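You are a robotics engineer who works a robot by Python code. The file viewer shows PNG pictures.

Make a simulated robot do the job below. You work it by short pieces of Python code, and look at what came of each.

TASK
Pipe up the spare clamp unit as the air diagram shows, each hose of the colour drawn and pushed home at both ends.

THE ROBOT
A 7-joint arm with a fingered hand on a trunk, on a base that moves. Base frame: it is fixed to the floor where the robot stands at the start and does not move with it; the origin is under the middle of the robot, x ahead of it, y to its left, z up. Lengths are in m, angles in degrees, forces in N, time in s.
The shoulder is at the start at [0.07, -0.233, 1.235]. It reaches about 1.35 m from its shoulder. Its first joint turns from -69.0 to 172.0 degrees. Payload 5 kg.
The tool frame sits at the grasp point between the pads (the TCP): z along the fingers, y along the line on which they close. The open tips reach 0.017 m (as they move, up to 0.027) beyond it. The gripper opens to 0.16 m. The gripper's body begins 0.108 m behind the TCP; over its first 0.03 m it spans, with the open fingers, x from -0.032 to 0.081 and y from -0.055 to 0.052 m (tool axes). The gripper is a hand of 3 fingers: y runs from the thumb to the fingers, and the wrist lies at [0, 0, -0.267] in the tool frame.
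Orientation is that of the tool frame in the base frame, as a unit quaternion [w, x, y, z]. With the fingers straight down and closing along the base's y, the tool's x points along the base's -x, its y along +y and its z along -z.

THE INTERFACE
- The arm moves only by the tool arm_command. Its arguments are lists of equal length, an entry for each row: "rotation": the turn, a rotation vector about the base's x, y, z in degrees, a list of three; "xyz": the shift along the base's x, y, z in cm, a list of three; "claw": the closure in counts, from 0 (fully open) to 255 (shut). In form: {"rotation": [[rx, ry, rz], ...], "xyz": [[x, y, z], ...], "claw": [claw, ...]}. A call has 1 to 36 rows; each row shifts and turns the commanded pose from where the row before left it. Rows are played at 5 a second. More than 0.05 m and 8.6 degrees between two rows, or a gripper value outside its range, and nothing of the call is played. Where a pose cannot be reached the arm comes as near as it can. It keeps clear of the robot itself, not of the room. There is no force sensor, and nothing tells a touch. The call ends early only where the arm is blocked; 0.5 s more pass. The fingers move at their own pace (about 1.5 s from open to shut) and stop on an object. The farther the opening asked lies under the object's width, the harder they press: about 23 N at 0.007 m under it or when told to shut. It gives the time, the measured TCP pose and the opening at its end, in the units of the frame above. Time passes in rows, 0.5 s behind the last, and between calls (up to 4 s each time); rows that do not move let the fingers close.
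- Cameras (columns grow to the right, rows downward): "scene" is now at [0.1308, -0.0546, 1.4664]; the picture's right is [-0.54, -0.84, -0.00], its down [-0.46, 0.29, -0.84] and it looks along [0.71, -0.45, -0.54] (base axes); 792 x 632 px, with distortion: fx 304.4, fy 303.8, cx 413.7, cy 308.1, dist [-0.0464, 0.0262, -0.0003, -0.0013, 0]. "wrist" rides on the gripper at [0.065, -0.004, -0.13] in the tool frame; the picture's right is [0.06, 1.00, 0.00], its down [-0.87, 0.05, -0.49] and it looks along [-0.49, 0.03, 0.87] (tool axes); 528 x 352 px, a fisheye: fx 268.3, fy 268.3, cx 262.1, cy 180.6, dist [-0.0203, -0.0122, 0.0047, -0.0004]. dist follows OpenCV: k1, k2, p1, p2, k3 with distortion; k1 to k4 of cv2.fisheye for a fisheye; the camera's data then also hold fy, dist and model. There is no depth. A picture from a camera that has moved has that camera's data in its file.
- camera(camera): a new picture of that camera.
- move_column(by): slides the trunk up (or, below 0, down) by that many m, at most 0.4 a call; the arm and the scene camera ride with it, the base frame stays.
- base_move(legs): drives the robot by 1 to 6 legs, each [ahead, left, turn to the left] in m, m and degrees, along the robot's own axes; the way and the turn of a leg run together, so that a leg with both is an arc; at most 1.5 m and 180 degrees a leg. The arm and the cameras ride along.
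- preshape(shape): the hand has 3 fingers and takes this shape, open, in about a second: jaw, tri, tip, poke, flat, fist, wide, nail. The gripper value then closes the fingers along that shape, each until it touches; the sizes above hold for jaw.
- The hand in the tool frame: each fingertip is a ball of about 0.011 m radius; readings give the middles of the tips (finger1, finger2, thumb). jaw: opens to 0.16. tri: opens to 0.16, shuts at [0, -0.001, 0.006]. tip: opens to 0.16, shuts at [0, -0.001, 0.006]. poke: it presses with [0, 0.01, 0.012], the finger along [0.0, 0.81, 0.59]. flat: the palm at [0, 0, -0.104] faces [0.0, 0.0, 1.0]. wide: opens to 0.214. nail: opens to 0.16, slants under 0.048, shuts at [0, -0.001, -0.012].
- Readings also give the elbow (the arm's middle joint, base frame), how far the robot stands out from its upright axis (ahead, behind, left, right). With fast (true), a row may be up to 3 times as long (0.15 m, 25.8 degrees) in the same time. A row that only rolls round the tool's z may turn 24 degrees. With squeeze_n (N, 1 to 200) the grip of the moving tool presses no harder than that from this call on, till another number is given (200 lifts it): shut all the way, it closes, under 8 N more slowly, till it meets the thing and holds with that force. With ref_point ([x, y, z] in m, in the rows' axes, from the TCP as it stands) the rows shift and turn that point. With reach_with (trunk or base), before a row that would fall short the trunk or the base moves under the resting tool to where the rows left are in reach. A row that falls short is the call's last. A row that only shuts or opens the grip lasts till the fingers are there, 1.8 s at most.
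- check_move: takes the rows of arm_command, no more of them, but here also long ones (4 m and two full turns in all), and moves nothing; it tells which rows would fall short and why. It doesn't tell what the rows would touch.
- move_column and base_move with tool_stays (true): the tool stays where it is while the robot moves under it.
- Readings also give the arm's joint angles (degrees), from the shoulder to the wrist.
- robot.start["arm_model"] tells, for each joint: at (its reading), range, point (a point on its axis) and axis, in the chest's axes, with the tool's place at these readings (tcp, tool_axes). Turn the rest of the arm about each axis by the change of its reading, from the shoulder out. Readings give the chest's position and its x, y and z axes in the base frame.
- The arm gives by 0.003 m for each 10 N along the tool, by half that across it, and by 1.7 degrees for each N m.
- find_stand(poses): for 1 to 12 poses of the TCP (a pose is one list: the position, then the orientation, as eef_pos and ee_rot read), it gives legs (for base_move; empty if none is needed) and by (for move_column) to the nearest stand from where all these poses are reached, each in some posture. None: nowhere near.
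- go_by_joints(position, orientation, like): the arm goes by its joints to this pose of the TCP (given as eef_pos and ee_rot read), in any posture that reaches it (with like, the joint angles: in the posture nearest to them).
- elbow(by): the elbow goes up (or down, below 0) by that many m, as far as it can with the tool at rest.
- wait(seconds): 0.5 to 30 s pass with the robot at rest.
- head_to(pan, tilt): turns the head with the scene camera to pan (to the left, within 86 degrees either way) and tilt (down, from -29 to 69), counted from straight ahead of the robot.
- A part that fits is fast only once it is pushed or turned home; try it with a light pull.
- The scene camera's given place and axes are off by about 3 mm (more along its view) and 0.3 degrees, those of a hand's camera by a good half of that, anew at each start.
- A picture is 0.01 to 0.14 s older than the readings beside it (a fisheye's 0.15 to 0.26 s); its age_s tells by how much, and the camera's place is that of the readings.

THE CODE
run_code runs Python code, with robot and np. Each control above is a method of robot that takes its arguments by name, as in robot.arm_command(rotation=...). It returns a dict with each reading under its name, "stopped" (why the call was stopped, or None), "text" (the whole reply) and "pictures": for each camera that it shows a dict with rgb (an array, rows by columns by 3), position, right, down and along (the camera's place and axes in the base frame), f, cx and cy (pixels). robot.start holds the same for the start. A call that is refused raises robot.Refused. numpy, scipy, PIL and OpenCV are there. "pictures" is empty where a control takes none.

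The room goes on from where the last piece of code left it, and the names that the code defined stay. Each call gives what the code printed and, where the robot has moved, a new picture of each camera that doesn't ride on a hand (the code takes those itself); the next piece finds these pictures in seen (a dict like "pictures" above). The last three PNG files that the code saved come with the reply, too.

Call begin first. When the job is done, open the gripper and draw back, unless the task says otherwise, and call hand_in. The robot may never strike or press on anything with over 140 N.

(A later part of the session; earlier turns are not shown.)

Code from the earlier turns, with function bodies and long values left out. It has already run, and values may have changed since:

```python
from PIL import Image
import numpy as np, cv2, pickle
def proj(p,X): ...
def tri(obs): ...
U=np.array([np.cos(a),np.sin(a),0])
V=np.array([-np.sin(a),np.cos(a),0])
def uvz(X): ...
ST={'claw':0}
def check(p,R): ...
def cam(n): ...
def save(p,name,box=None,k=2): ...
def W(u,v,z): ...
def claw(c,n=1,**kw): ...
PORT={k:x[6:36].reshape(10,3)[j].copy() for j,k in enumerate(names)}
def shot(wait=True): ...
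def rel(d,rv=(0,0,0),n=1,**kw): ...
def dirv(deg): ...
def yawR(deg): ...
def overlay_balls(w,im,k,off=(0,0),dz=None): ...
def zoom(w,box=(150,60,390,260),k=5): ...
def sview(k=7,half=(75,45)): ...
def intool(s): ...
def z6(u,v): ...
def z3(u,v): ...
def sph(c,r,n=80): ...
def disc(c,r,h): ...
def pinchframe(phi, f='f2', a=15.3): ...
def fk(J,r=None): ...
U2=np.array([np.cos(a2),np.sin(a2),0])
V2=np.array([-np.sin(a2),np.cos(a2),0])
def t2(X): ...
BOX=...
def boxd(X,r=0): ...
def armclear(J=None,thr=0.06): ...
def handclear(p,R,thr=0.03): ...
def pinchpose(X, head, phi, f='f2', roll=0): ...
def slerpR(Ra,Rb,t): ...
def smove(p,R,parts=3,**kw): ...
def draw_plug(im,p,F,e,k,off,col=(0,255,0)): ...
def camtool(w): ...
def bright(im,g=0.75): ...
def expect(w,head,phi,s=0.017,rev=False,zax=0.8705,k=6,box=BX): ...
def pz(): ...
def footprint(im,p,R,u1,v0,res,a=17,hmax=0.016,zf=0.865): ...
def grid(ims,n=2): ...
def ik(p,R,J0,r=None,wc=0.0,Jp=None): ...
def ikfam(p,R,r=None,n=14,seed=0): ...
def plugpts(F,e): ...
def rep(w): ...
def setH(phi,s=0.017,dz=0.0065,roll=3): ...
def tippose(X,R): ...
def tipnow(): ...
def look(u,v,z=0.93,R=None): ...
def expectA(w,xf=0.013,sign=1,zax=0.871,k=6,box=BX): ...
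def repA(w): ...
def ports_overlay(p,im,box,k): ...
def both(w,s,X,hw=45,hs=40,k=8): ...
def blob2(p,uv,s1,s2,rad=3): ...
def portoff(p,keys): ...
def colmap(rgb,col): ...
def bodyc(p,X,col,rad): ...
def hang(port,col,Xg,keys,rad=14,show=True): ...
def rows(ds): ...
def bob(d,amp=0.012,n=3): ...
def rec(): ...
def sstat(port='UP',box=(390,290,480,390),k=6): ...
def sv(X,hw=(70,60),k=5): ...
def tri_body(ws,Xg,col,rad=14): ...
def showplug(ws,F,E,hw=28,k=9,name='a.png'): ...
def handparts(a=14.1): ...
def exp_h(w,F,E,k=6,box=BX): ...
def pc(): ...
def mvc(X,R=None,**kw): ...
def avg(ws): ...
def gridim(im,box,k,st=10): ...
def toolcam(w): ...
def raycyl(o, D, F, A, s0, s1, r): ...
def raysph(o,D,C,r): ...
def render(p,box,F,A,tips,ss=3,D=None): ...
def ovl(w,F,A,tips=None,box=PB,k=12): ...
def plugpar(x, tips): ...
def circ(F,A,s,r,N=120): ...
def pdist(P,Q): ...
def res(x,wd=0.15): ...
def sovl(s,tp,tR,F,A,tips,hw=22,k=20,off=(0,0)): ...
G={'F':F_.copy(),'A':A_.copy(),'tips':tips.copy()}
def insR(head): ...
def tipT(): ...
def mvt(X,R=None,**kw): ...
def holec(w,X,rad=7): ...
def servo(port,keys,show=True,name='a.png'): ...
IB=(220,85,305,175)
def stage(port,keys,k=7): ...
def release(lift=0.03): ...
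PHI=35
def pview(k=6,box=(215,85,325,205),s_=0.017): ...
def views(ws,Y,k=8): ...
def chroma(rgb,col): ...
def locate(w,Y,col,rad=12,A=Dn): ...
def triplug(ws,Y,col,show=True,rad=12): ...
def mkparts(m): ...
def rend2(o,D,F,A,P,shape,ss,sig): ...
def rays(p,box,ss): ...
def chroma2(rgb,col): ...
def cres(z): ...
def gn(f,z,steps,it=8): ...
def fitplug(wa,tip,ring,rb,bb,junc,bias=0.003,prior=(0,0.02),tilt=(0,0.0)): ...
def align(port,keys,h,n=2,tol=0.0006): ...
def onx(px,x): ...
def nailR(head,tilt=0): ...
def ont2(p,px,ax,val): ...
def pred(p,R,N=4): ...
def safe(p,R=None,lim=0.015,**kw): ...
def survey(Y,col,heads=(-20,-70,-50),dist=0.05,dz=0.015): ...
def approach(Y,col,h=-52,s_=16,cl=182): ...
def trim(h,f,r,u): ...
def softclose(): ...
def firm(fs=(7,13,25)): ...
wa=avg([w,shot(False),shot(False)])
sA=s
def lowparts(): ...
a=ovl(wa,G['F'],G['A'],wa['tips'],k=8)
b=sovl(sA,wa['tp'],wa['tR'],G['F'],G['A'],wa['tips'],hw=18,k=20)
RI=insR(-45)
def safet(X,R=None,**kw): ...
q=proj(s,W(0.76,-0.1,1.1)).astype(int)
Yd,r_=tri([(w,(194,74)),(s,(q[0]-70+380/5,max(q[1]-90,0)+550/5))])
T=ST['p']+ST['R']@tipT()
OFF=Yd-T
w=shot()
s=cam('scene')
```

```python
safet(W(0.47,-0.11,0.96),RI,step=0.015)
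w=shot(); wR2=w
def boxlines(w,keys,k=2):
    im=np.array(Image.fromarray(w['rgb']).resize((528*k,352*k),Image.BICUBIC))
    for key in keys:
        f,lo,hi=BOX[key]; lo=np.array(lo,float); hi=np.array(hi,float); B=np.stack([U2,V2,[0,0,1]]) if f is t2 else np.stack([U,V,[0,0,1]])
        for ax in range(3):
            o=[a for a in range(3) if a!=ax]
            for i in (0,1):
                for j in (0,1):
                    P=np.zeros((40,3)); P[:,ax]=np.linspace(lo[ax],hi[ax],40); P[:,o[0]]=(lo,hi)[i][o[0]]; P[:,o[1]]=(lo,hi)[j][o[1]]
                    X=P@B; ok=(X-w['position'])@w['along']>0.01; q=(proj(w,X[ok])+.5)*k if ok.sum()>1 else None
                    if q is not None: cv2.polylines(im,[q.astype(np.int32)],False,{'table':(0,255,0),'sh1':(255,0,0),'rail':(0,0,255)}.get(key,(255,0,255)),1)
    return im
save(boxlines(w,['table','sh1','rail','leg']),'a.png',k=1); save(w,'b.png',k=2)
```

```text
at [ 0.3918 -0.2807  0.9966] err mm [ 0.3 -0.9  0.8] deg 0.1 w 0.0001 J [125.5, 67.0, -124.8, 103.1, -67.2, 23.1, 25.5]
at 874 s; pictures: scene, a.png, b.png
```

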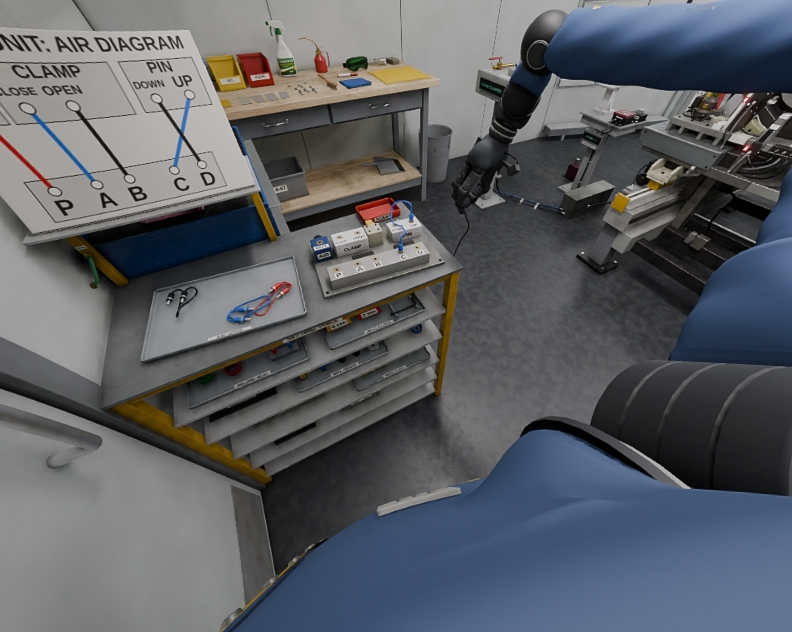

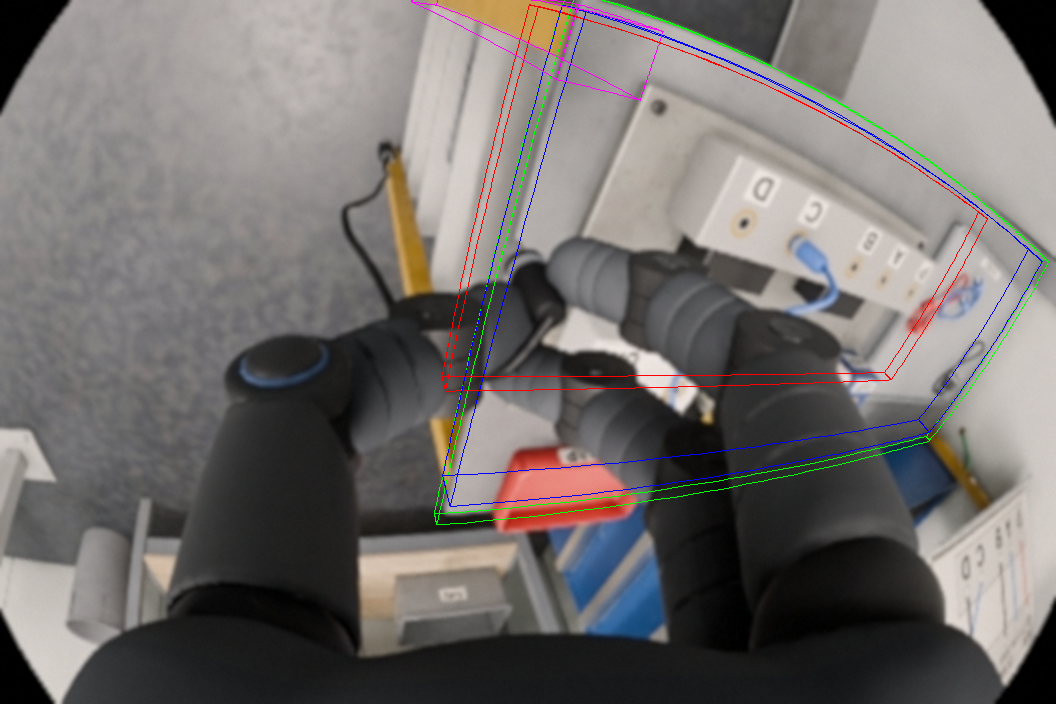

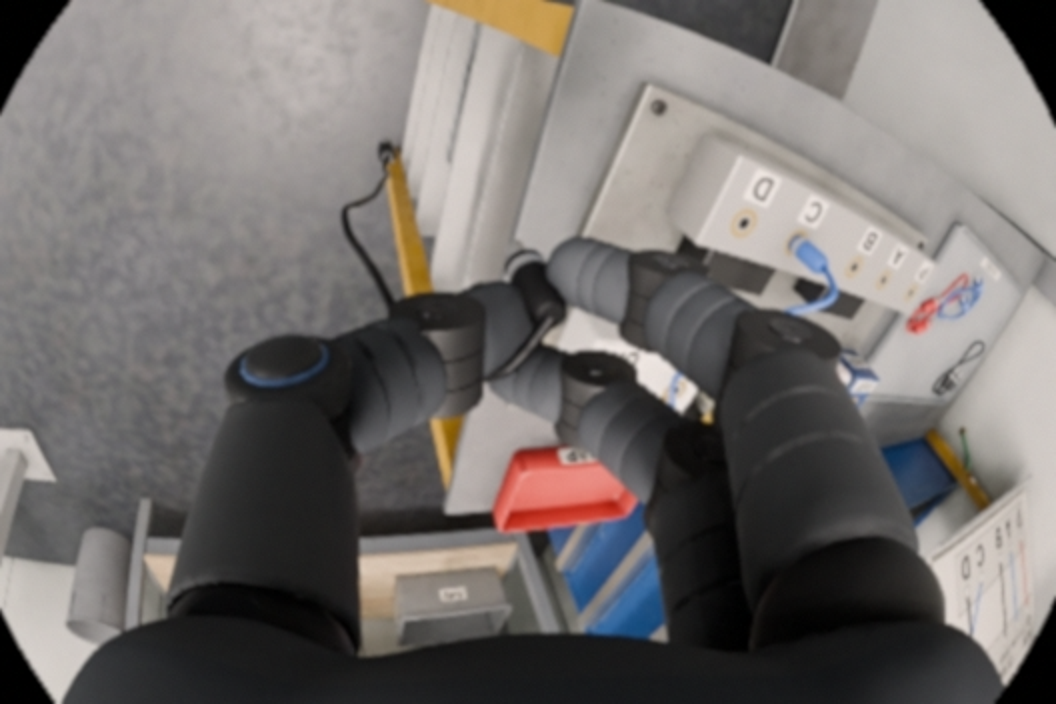

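```python
safet(W(0.50,-0.17,0.95),RI,step=0.012)
safet(W(0.55,-0.155,0.945),RI,step=0.01)
safet(W(0.59,-0.11,0.945),RI,step=0.01)
mvt(PORT['D']+[0,0,0.022],RI,step=0.008)
w,T,o=servo('D',['D'],show=False); save(w,'a.png',k=2)
s=cam('scene'); q=proj(s,W(0.58,-0.12,0.92)).astype(int); save(bright(zoom(s,(q[0]-60,q[1]-60,q[0]+60,q[1]+60),7)),'b.png',k=1)
```

```text
at [ 0.399  -0.3469  0.984 ] err mm [ 1.6 -0.3 -1.8] deg 0.2 w 0.0001 J [120.3, 60.5, -122.8, 96.9, -64.0, 24.1, 26.5]
at [ 0.4502 -0.3509  0.9811] err mm [0.8 0.1 0.3] deg 0.2 w 0.0001 J [119.4, 59.6, -121.3, 101.9, -62.3, 21.4, 32.5]
at [ 0.5012 -0.3231  0.9803] err mm [-1.9  0.7 -0.5] deg 0.4 w 0.0001 J [119.9, 61.3, -120.2, 110.2, -61.8, 18.0, 39.2]
at [ 0.5308 -0.3167  0.9661] err mm [0.6 1.9 0.1] deg 0.2 w 0.0001 J [118.3, 60.9, -119.3, 113.2, -60.6, 15.8, 41.9]
port offs mm {'D': array([1.4, 0.1])} tip-port [ 2.   2.3 22. ] axis [ 0.001  0.002 -1.   ]
at 883 s; pictures: scene, a.png, b.png
```

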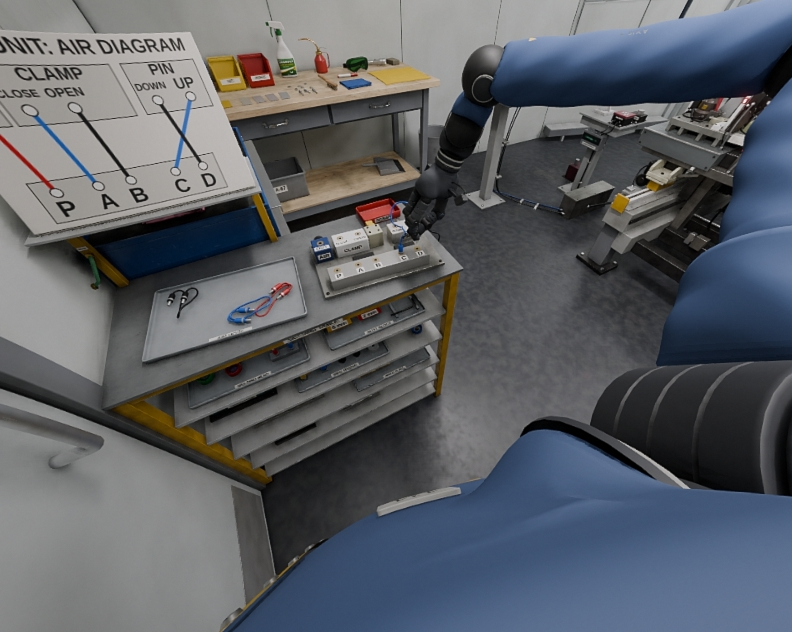

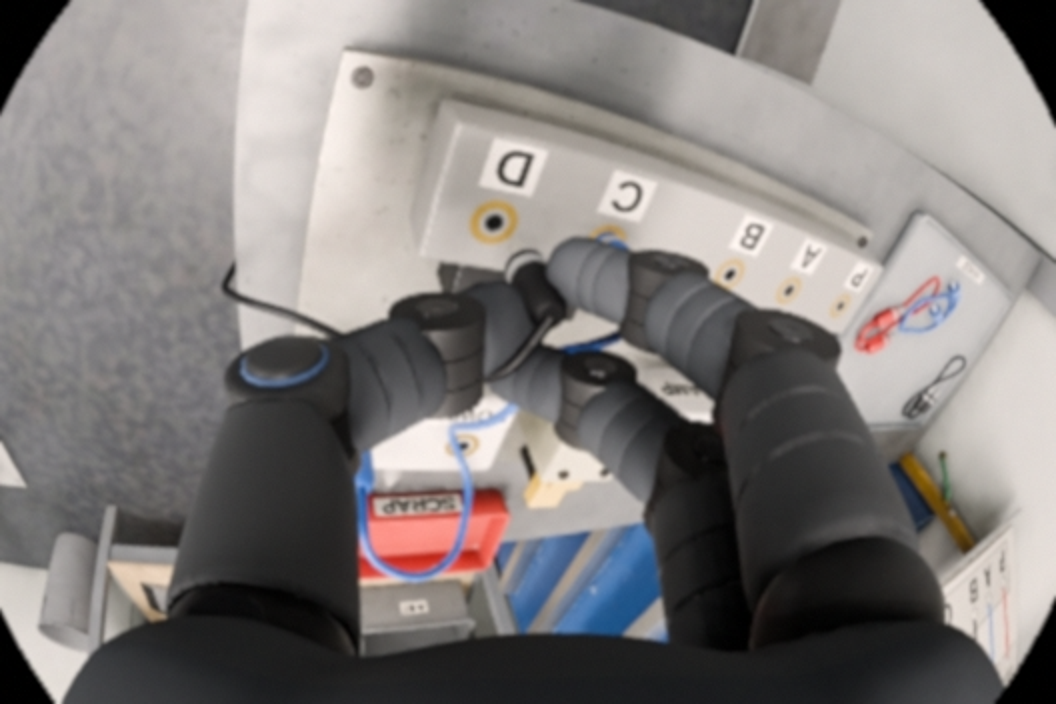

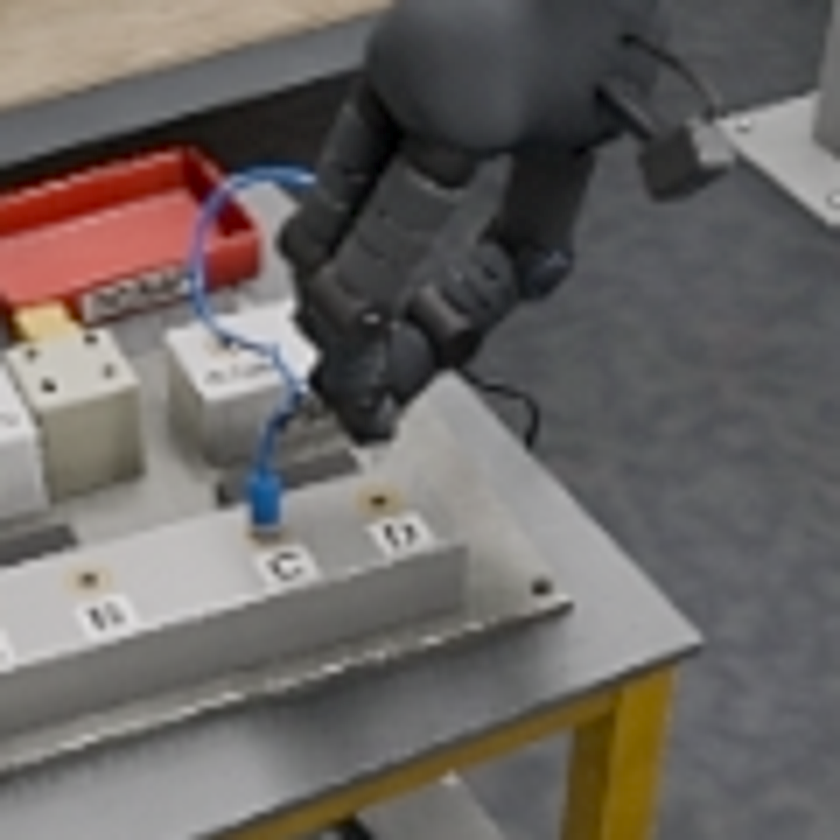

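```python
def addplug(k):
    P=uvz(PORT[k]); BOX['pl'+k]=(uvz,[P[0]-0.006,P[1]-0.006,P[2]],[P[0]+0.006,P[1]+0.006,P[2]+0.027])
addplug('C'); addplug('UP')
print(handclear(PORT['D']-[0,0,0.013]-RI@tipT(),RI))
w=align('D',['D'],0.008,n=3)
ims=[np.vstack([bright(zoom(w,IB,7)),ovl(w,G['F'],G['A'],G['tips'],box=IB,k=7)])]
for dz in (-0.004,-0.004):
    rel([0,0,dz],n=2); a,b,w=stage('D',['B','A']); ims.append(np.vstack([a,b]))
save(np.hstack(ims),'a.png',k=1)
```

```text
{'manifold': (0.0, 'tnail'), 'plC': (0.015, 'f2dj')}
port offs mm {'D': array([1.4, 0.1])} tip-port [ 2.   2.3 22.1] axis [ 0.001  0.002 -1.   ]
port offs mm {'D': array([0.2, 0.3])} tip-port [ 0.5 -0.3  7.4] axis [ 0.     0.003 -1.   ]
port offs mm {'D': array([ 0.4, -0.3])} tip-port [ 0.  -1.2  8.4] axis [ 0.003  0.002 -1.   ]
port offs mm {'D': array([-0.2, -0.3])} tip-port [-0.4 -0.5  7.6] axis [ 0.004  0.002 -1.   ]
left [0.2 0.2 0.4]
port offs mm {} tip-port [0.4 0.2 3.7] axis [ 0.003  0.002 -1.   ]
port offs mm {} tip-port [0.7 0.8 1. ] axis [ 0.001  0.001 -1.   ]
at 891 s; pictures: scene, a.png
```

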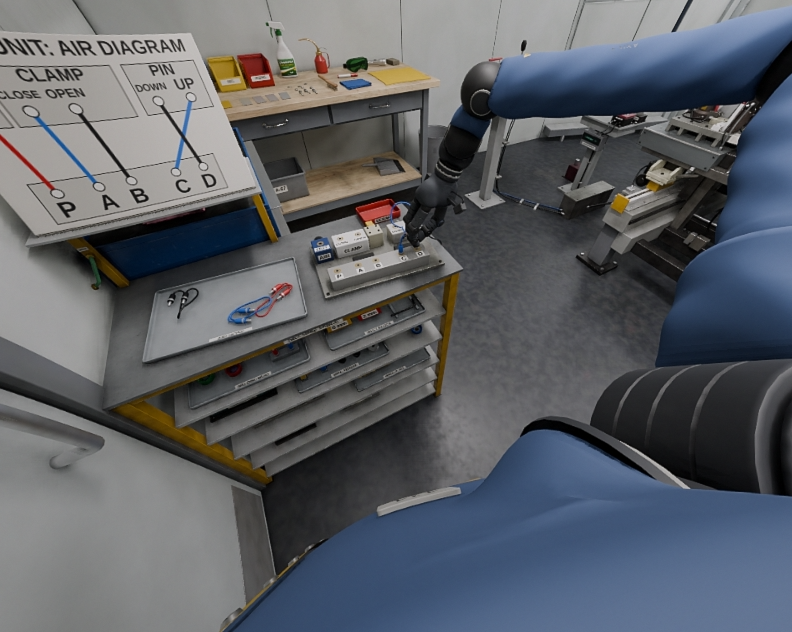

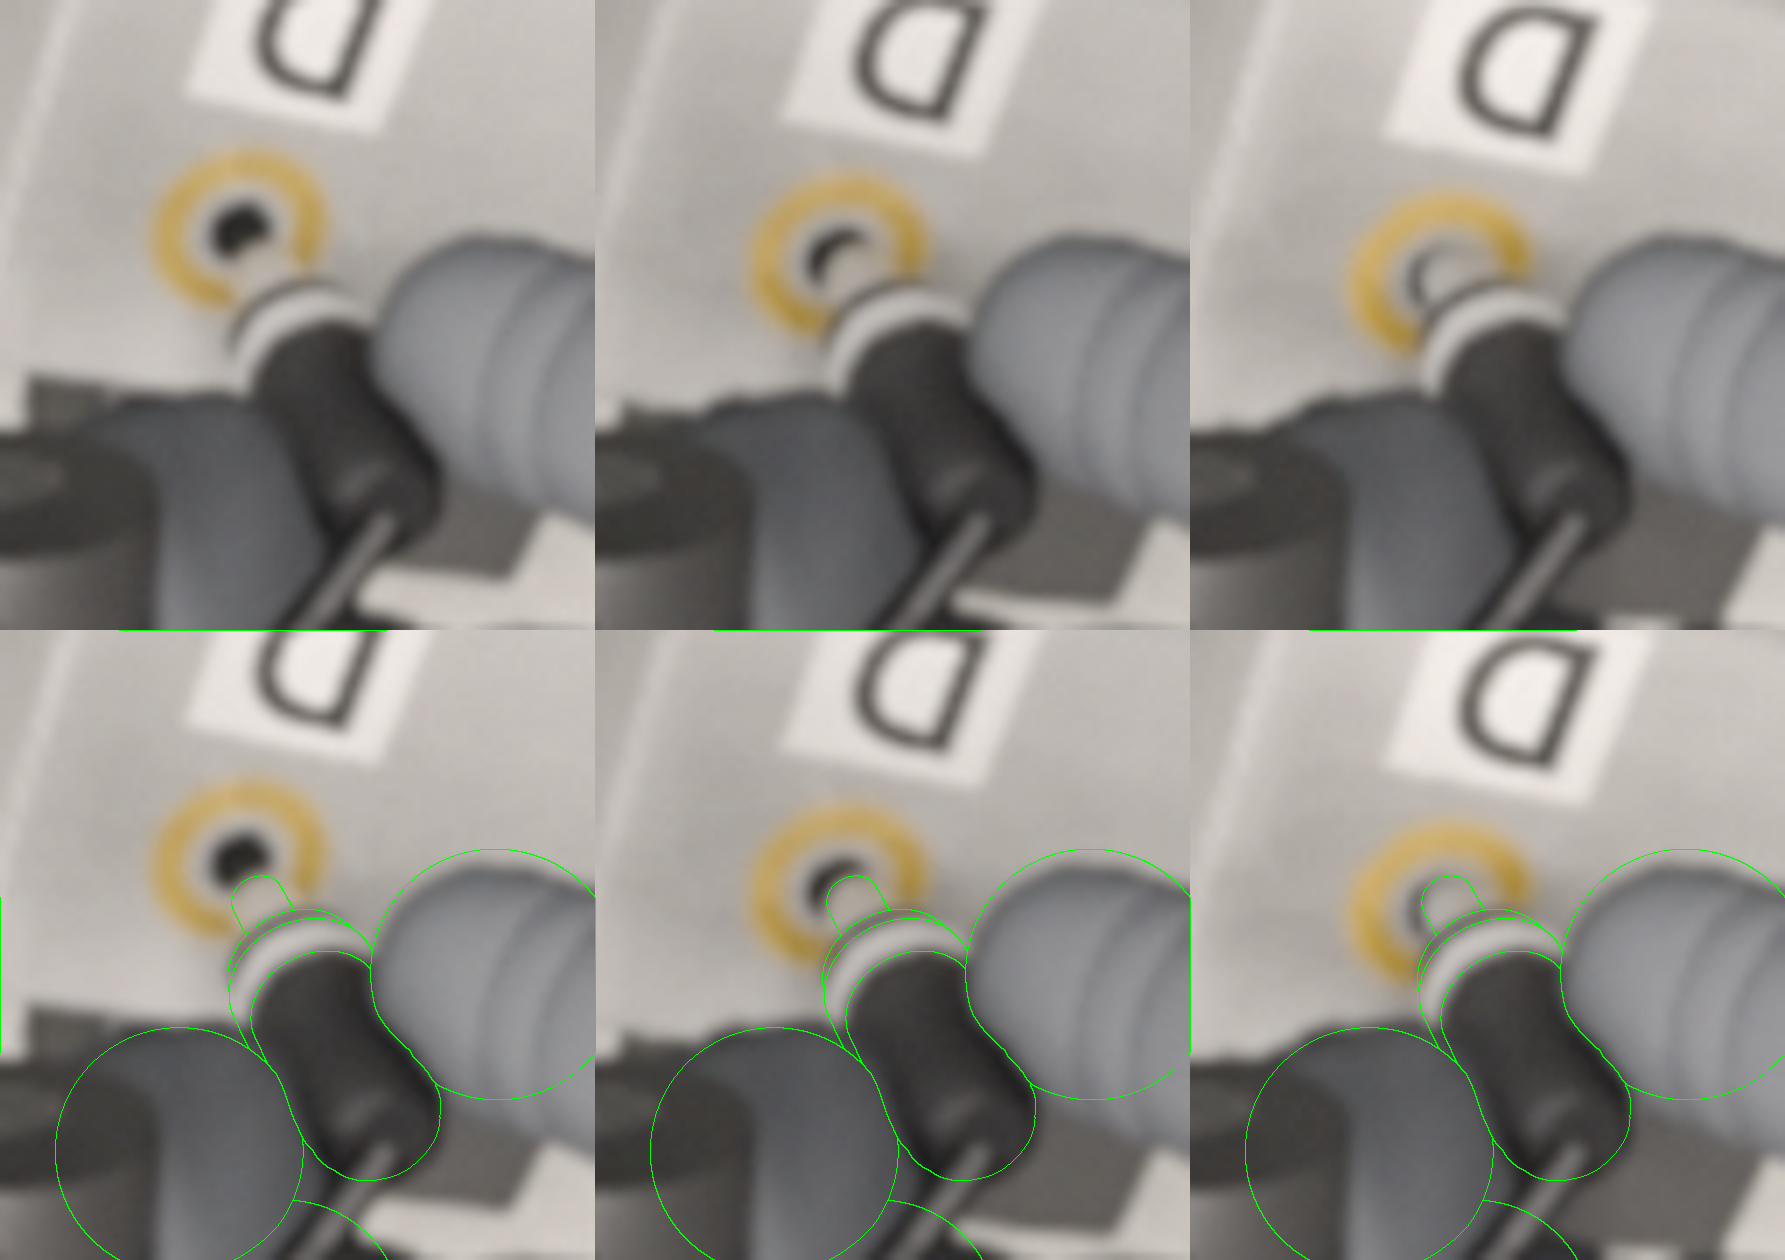

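```python
trim(-45,0,-0.8,0)
ims=[]
for dz in (-0.002,-0.003):
    rel([0,0,dz],n=2); a,b,w=stage('D',['B','A']); ims.append(np.vstack([a,b]))
save(np.hstack(ims),'a.png',k=1)
```

```text
port offs mm {} tip-port [-1.7 -0.9 -0.7] axis [ 0.003  0.001 -1.   ]
port offs mm {} tip-port [-0.7 -0.8 -3.5] axis [ 0.003  0.003 -1.   ]
at 895 s; pictures: scene, a.png
```

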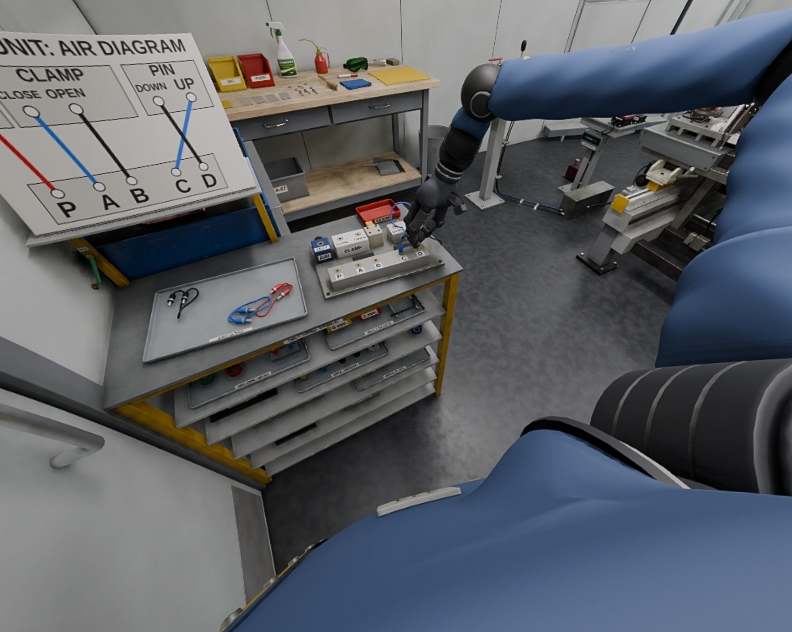

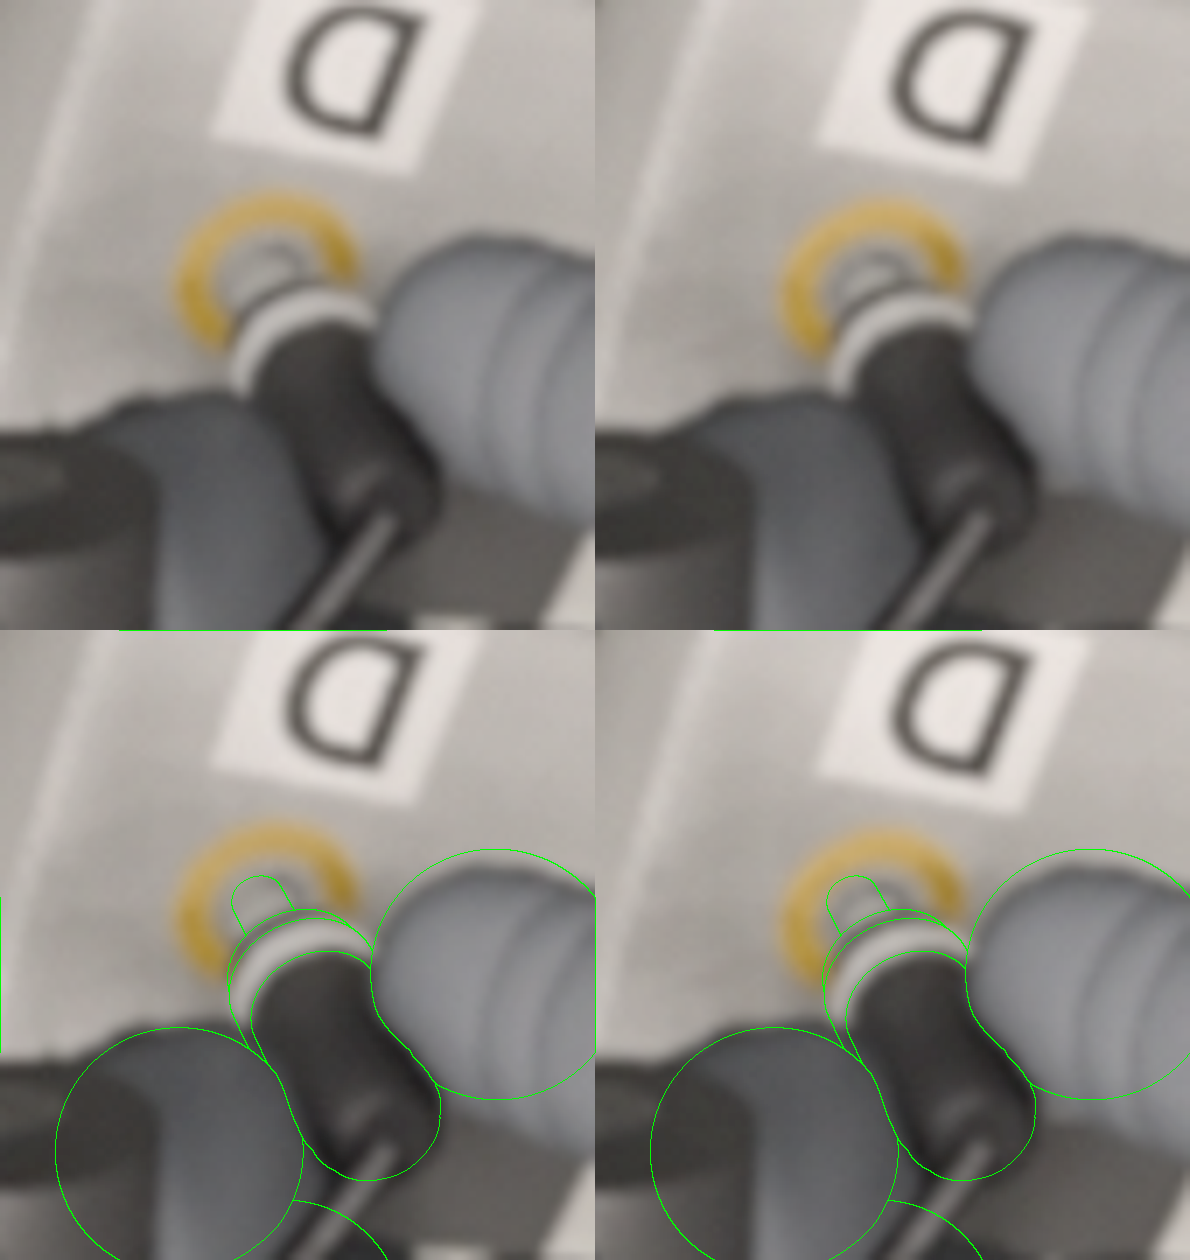

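```python
trim(-45,0,0.7,0)
def push(port,steps,ov=True):
    ims=[]
    for dz in steps:
        rel([0,0,dz/1000],n=3); a,b,w=stage(port,[]); ims.append(np.vstack([a,b]) if ov else a)
    print(ST['r']['fingertips']); save(np.hstack(ims),'a.png',k=1)
push('D',(-5,-5,-4))
```

```text
port offs mm {} tip-port [-0.3 -1.5 -6.9] axis [ 0.002  0.003 -1.   ]
port offs mm {} tip-port [  0.7  -0.9 -10.9] axis [-0.002  0.008 -1.   ]
port offs mm {} tip-port [ -0.2   0.8 -15.9] axis [-0.002  0.007 -1.   ]
[[0.015, 0.0148, 0.0063], [-0.0146, -0.0013, 0.0032], [0.0006, -0.01, 0.0028]]
at 901 s; pictures: scene, a.png
```

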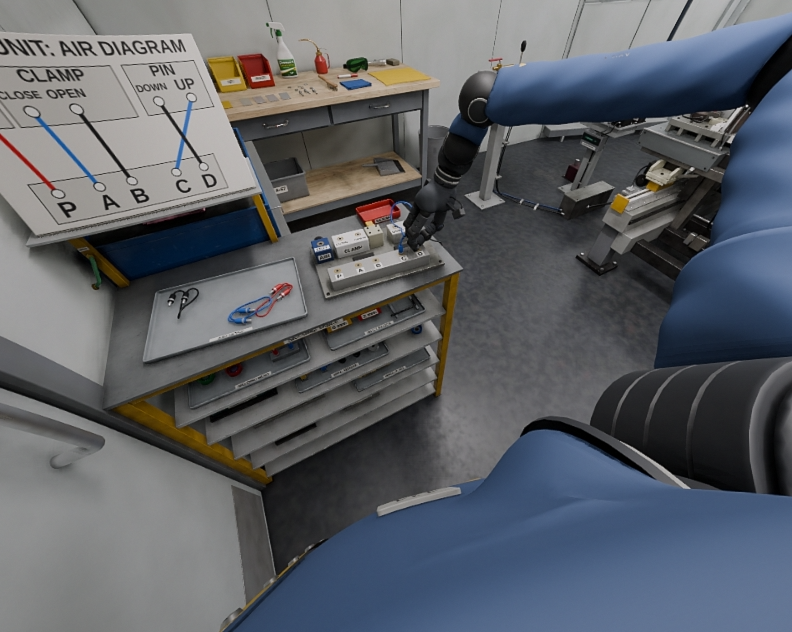

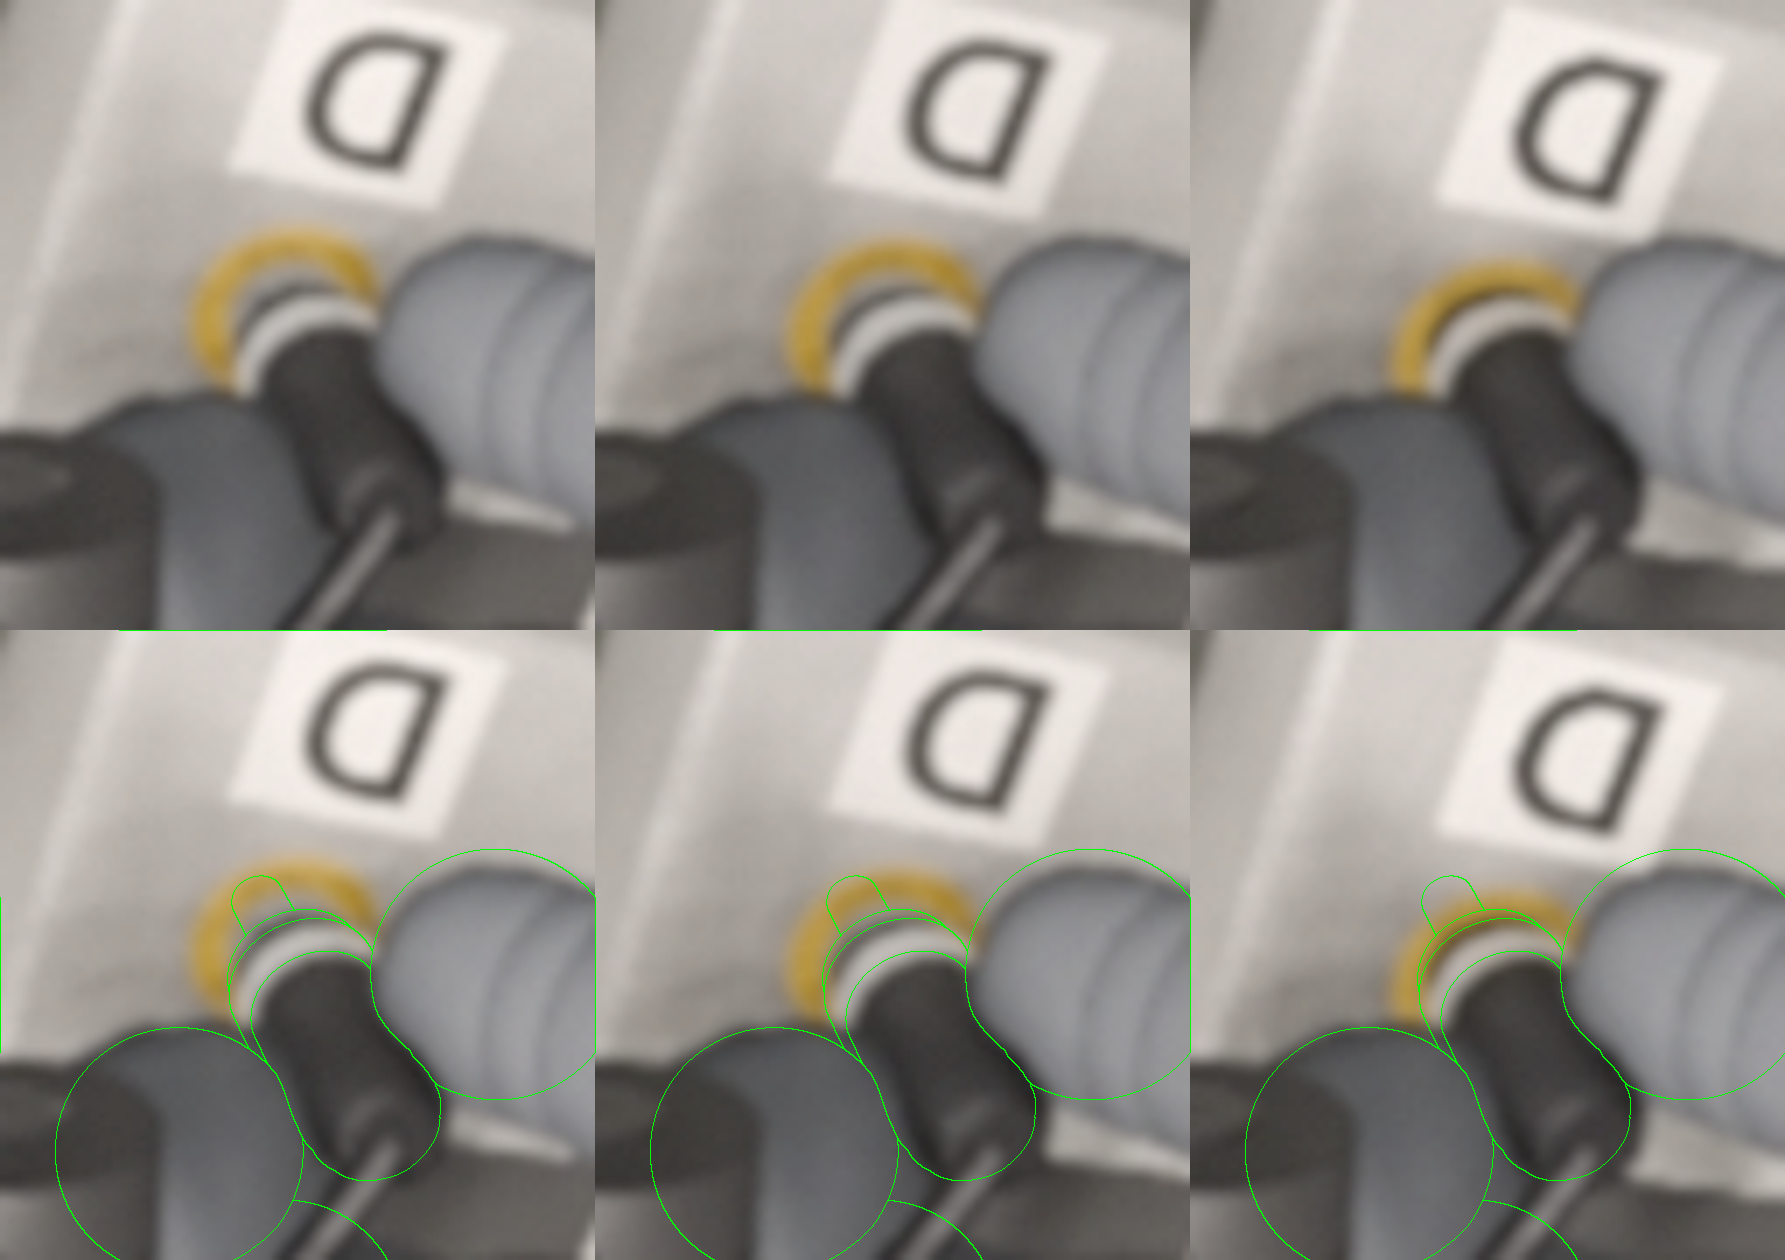

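```python
push('D',(-4,6,4),ov=False)
```

```text
port offs mm {} tip-port [  0.5  -1.1 -14.6] axis [-0.001  0.007 -1.   ]
port offs mm {} tip-port [  0.9  -1.6 -14.2] axis [-0.003  0.008 -1.   ]
port offs mm {} tip-port [ -0.6  -1.2 -13.8] axis [-0.005  0.007 -1.   ]
[[0.0151, 0.0152, 0.0079], [-0.0147, -0.0029, 0.0028], [-0.0002, -0.0097, 0.0032]]
at 906 s; pictures: scene, a.png
```

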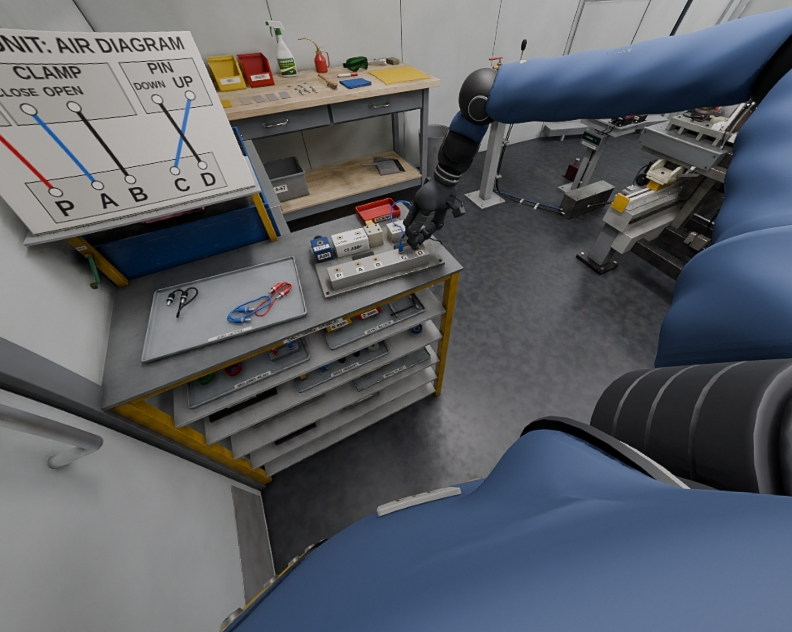

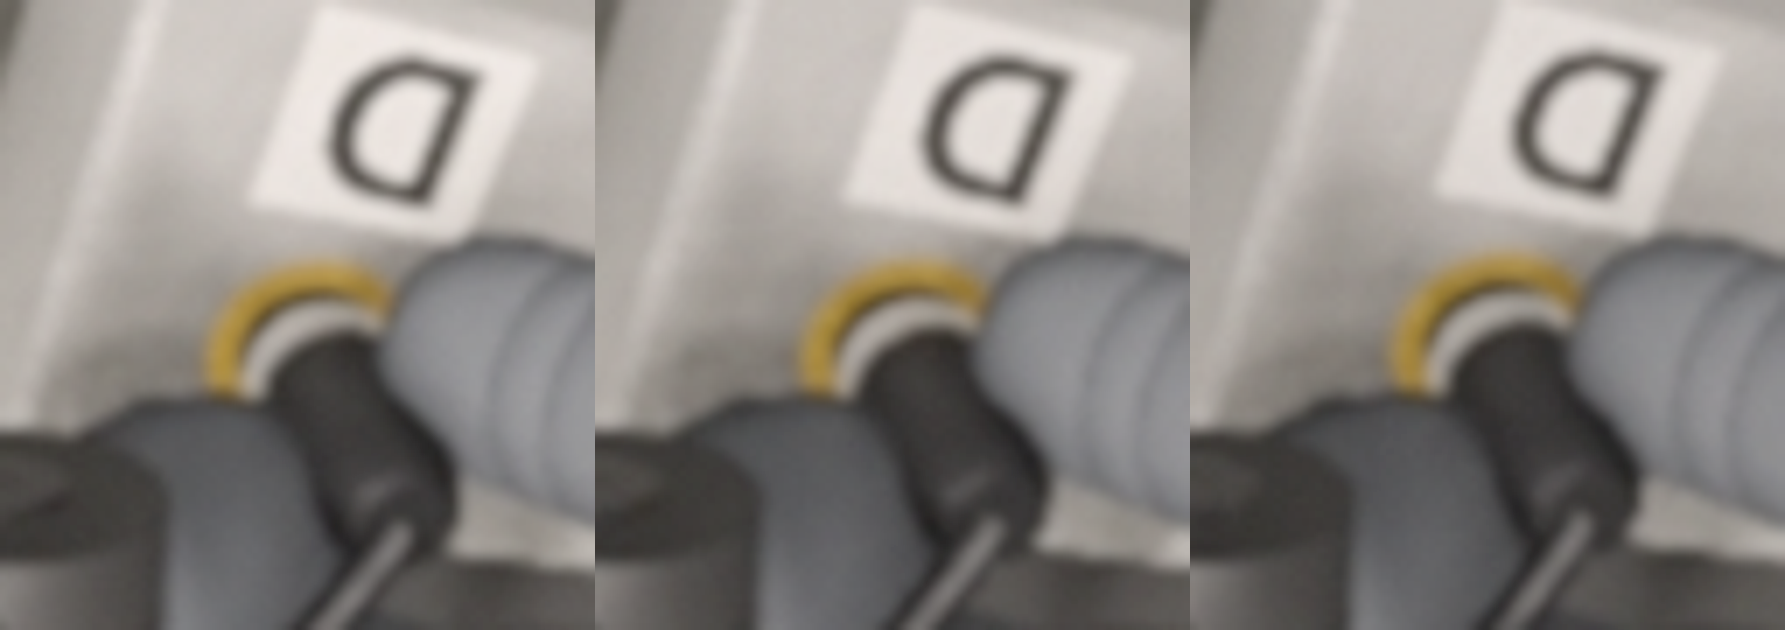

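```python
rel([0,0,-0.005],n=2); rel([0,0,0.002],n=1)
release(0.025); claw(205)
rel(-dirv(-45)*0.03+[0,0,0.008],n=3)
rel(-dirv(-45)*0.04+[0,0,0.04],n=4)
addplug('D')
w=shot(); save(w,'b.png',k=2)
claw(188,squeeze_n=4)
p_,R_=pinchpose(W(0.44,-0.08,0.95),-20,PHI,'f1'); safe(p_,R_,step=0.02)
p_,R_=pinchpose(W(0.42,-0.10,0.80),-20,PHI,'f1'); safe(p_,R_,step=0.02)
w=shot(); save(boxlines(w,['table','sh1','rail','leg']),'a.png',k=1)
```

```text
claw 205 w 0.031 [[0.0151, 0.0258, 0.0056], [-0.0154, 0.0265, 0.0054], [0.0003, -0.0283, 0.005]]
claw 188 w 0.0412 [[0.0152, 0.0319, 0.0057], [-0.0148, 0.0314, 0.0071], [0.0003, -0.0332, 0.0051]]
at [ 0.3797 -0.2391  0.9575] err mm [-0.4  0.6 -0.9] deg 0.5 w 0.0413 J [118.4, 78.2, -120.7, 103.1, -59.4, 29.4, -9.6]
at [ 0.3561 -0.252   0.8112] err mm [ 1.9 -1.   2.8] deg 0.3 w 0.0413 J [103.5, 74.8, -122.1, 96.4, -46.5, 27.0, -14.2]
at 919 s; pictures: scene, b.png, a.png
```

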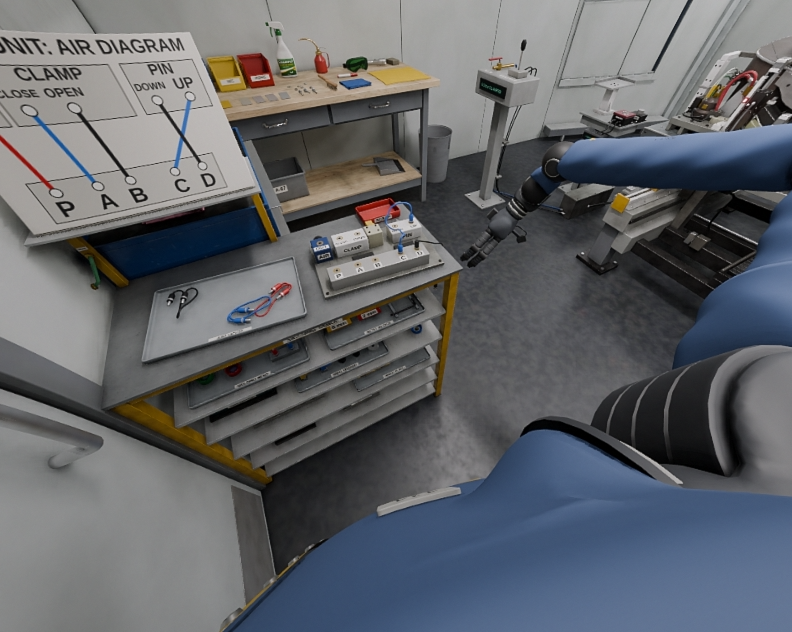

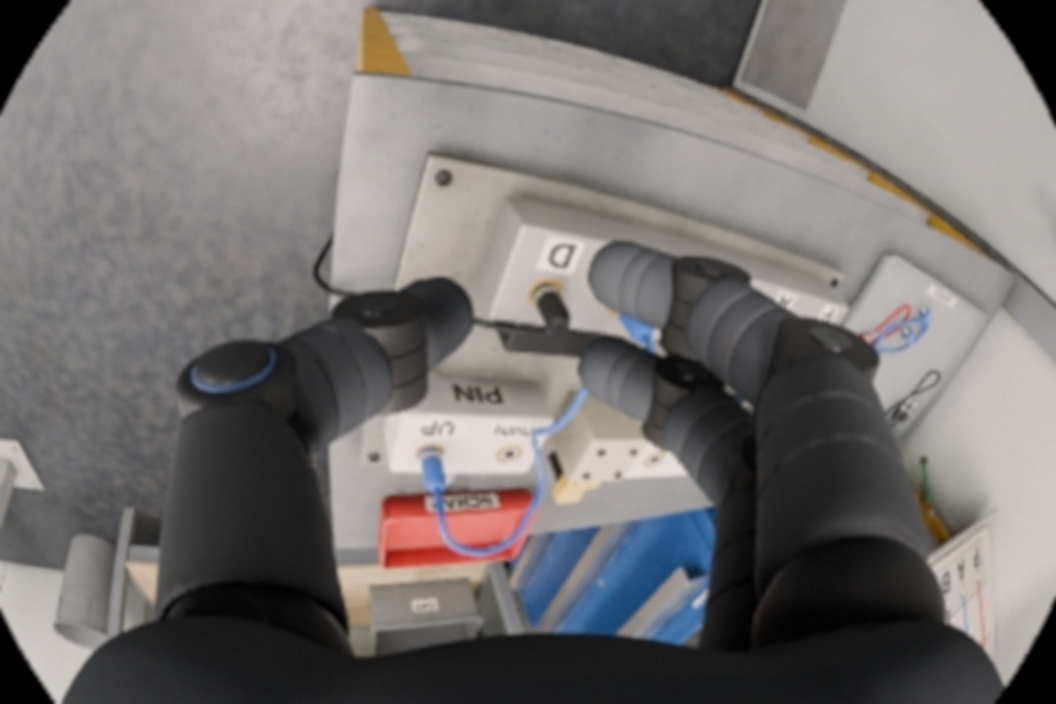

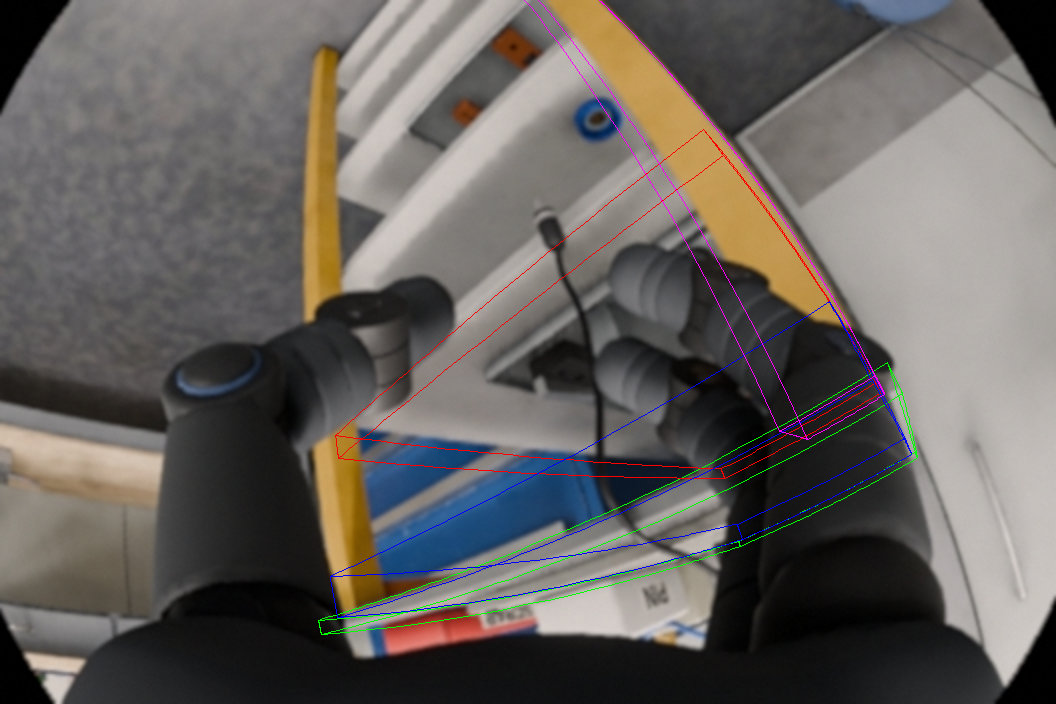

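```python
Yg=ont2(w,(275,114),0,0.492); Yg=Yg[0]*U2+Yg[1]*V2+[0,0,Yg[2]]; print(uvz(Yg),t2(Yg))
BOX['rail']=(t2,[0.51,-0.11,0.815],[1.4,-0.065,0.85]); BOX['sh1']=(t2,[0.518,-0.45,0.69],[1.4,-0.069,0.712]); BOX['leg']=(t2,[0.505,-0.11,0],[0.555,-0.063,0.85])
def survey(Y,col,heads=(-20,-70,-50),dist=0.05,dz=0.015,out=V2):
    ws=[]
    for h in heads:
        X=Y-dirv(h)*dist+[0,0,dz]
        for ex in np.arange(0,0.06,0.005):
            p_,R_=pinchpose(X+out*ex,h,PHI,'f1'); hc=handclear(p_,R_)
            if min([v[0] for v in hc.values()]+[1])>0.018: break
        safe(p_,R_,step=0.02); ws.append(shot())
    return ws
for h in (-40,20,0): print(check(*pinchpose(Yg-dirv(h)*0.05,h,PHI,'f1'))[:60])
w0=w
ws=survey(Yg,'black',heads=(-40,15,-10),dist=0.06,out=-U2)
save(np.vstack([np.hstack([x['rgb'] for x in ws[:2]]),np.hstack([ws[2]['rgb'],w0['rgb']])]),'b.png',k=1.5)
Y=triplug(ws,Yg,'black',rad=25)
```

```text
[ 0.5027 -0.1203  0.7128] [ 0.492  -0.1585  0.7128]
every row is in reach
fingertips at the last pose, as now be
every row is in reach
fingertips at the last pose, as now be
every row is in reach
fingertips at the last pose, as now be
at [ 0.3886 -0.2454  0.7352] err mm [-0.3  0.3 -1. ] deg 0.6 w 0.0418 J [93.9, 77.9, -120.5, 105.1, -32.7, 9.2, 4.7]
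at [ 0.3665 -0.2926  0.7353] err mm [ 0.1  0.  -0.9] deg 0.7 w 0.0418 J [94.2, 55.8, -123.9, 74.3, -56.8, 44.8, -53.3]
at [ 0.3735 -0.2647  0.7342] err mm [ 0.3  4.  -2. ] deg 0.2 w 0.0418 J [89.7, 69.3, -113.3, 89.5, -47.5, 29.9, -26.2]
plug [ 0.5274 -0.1312  0.6929] [array([ 0.5, -0.2]), array([0.7, 0.4]), array([-1.2, -0.2])] [0.064, 0.051, 0.051]
at 926 s; pictures: scene, b.png, a.png
```

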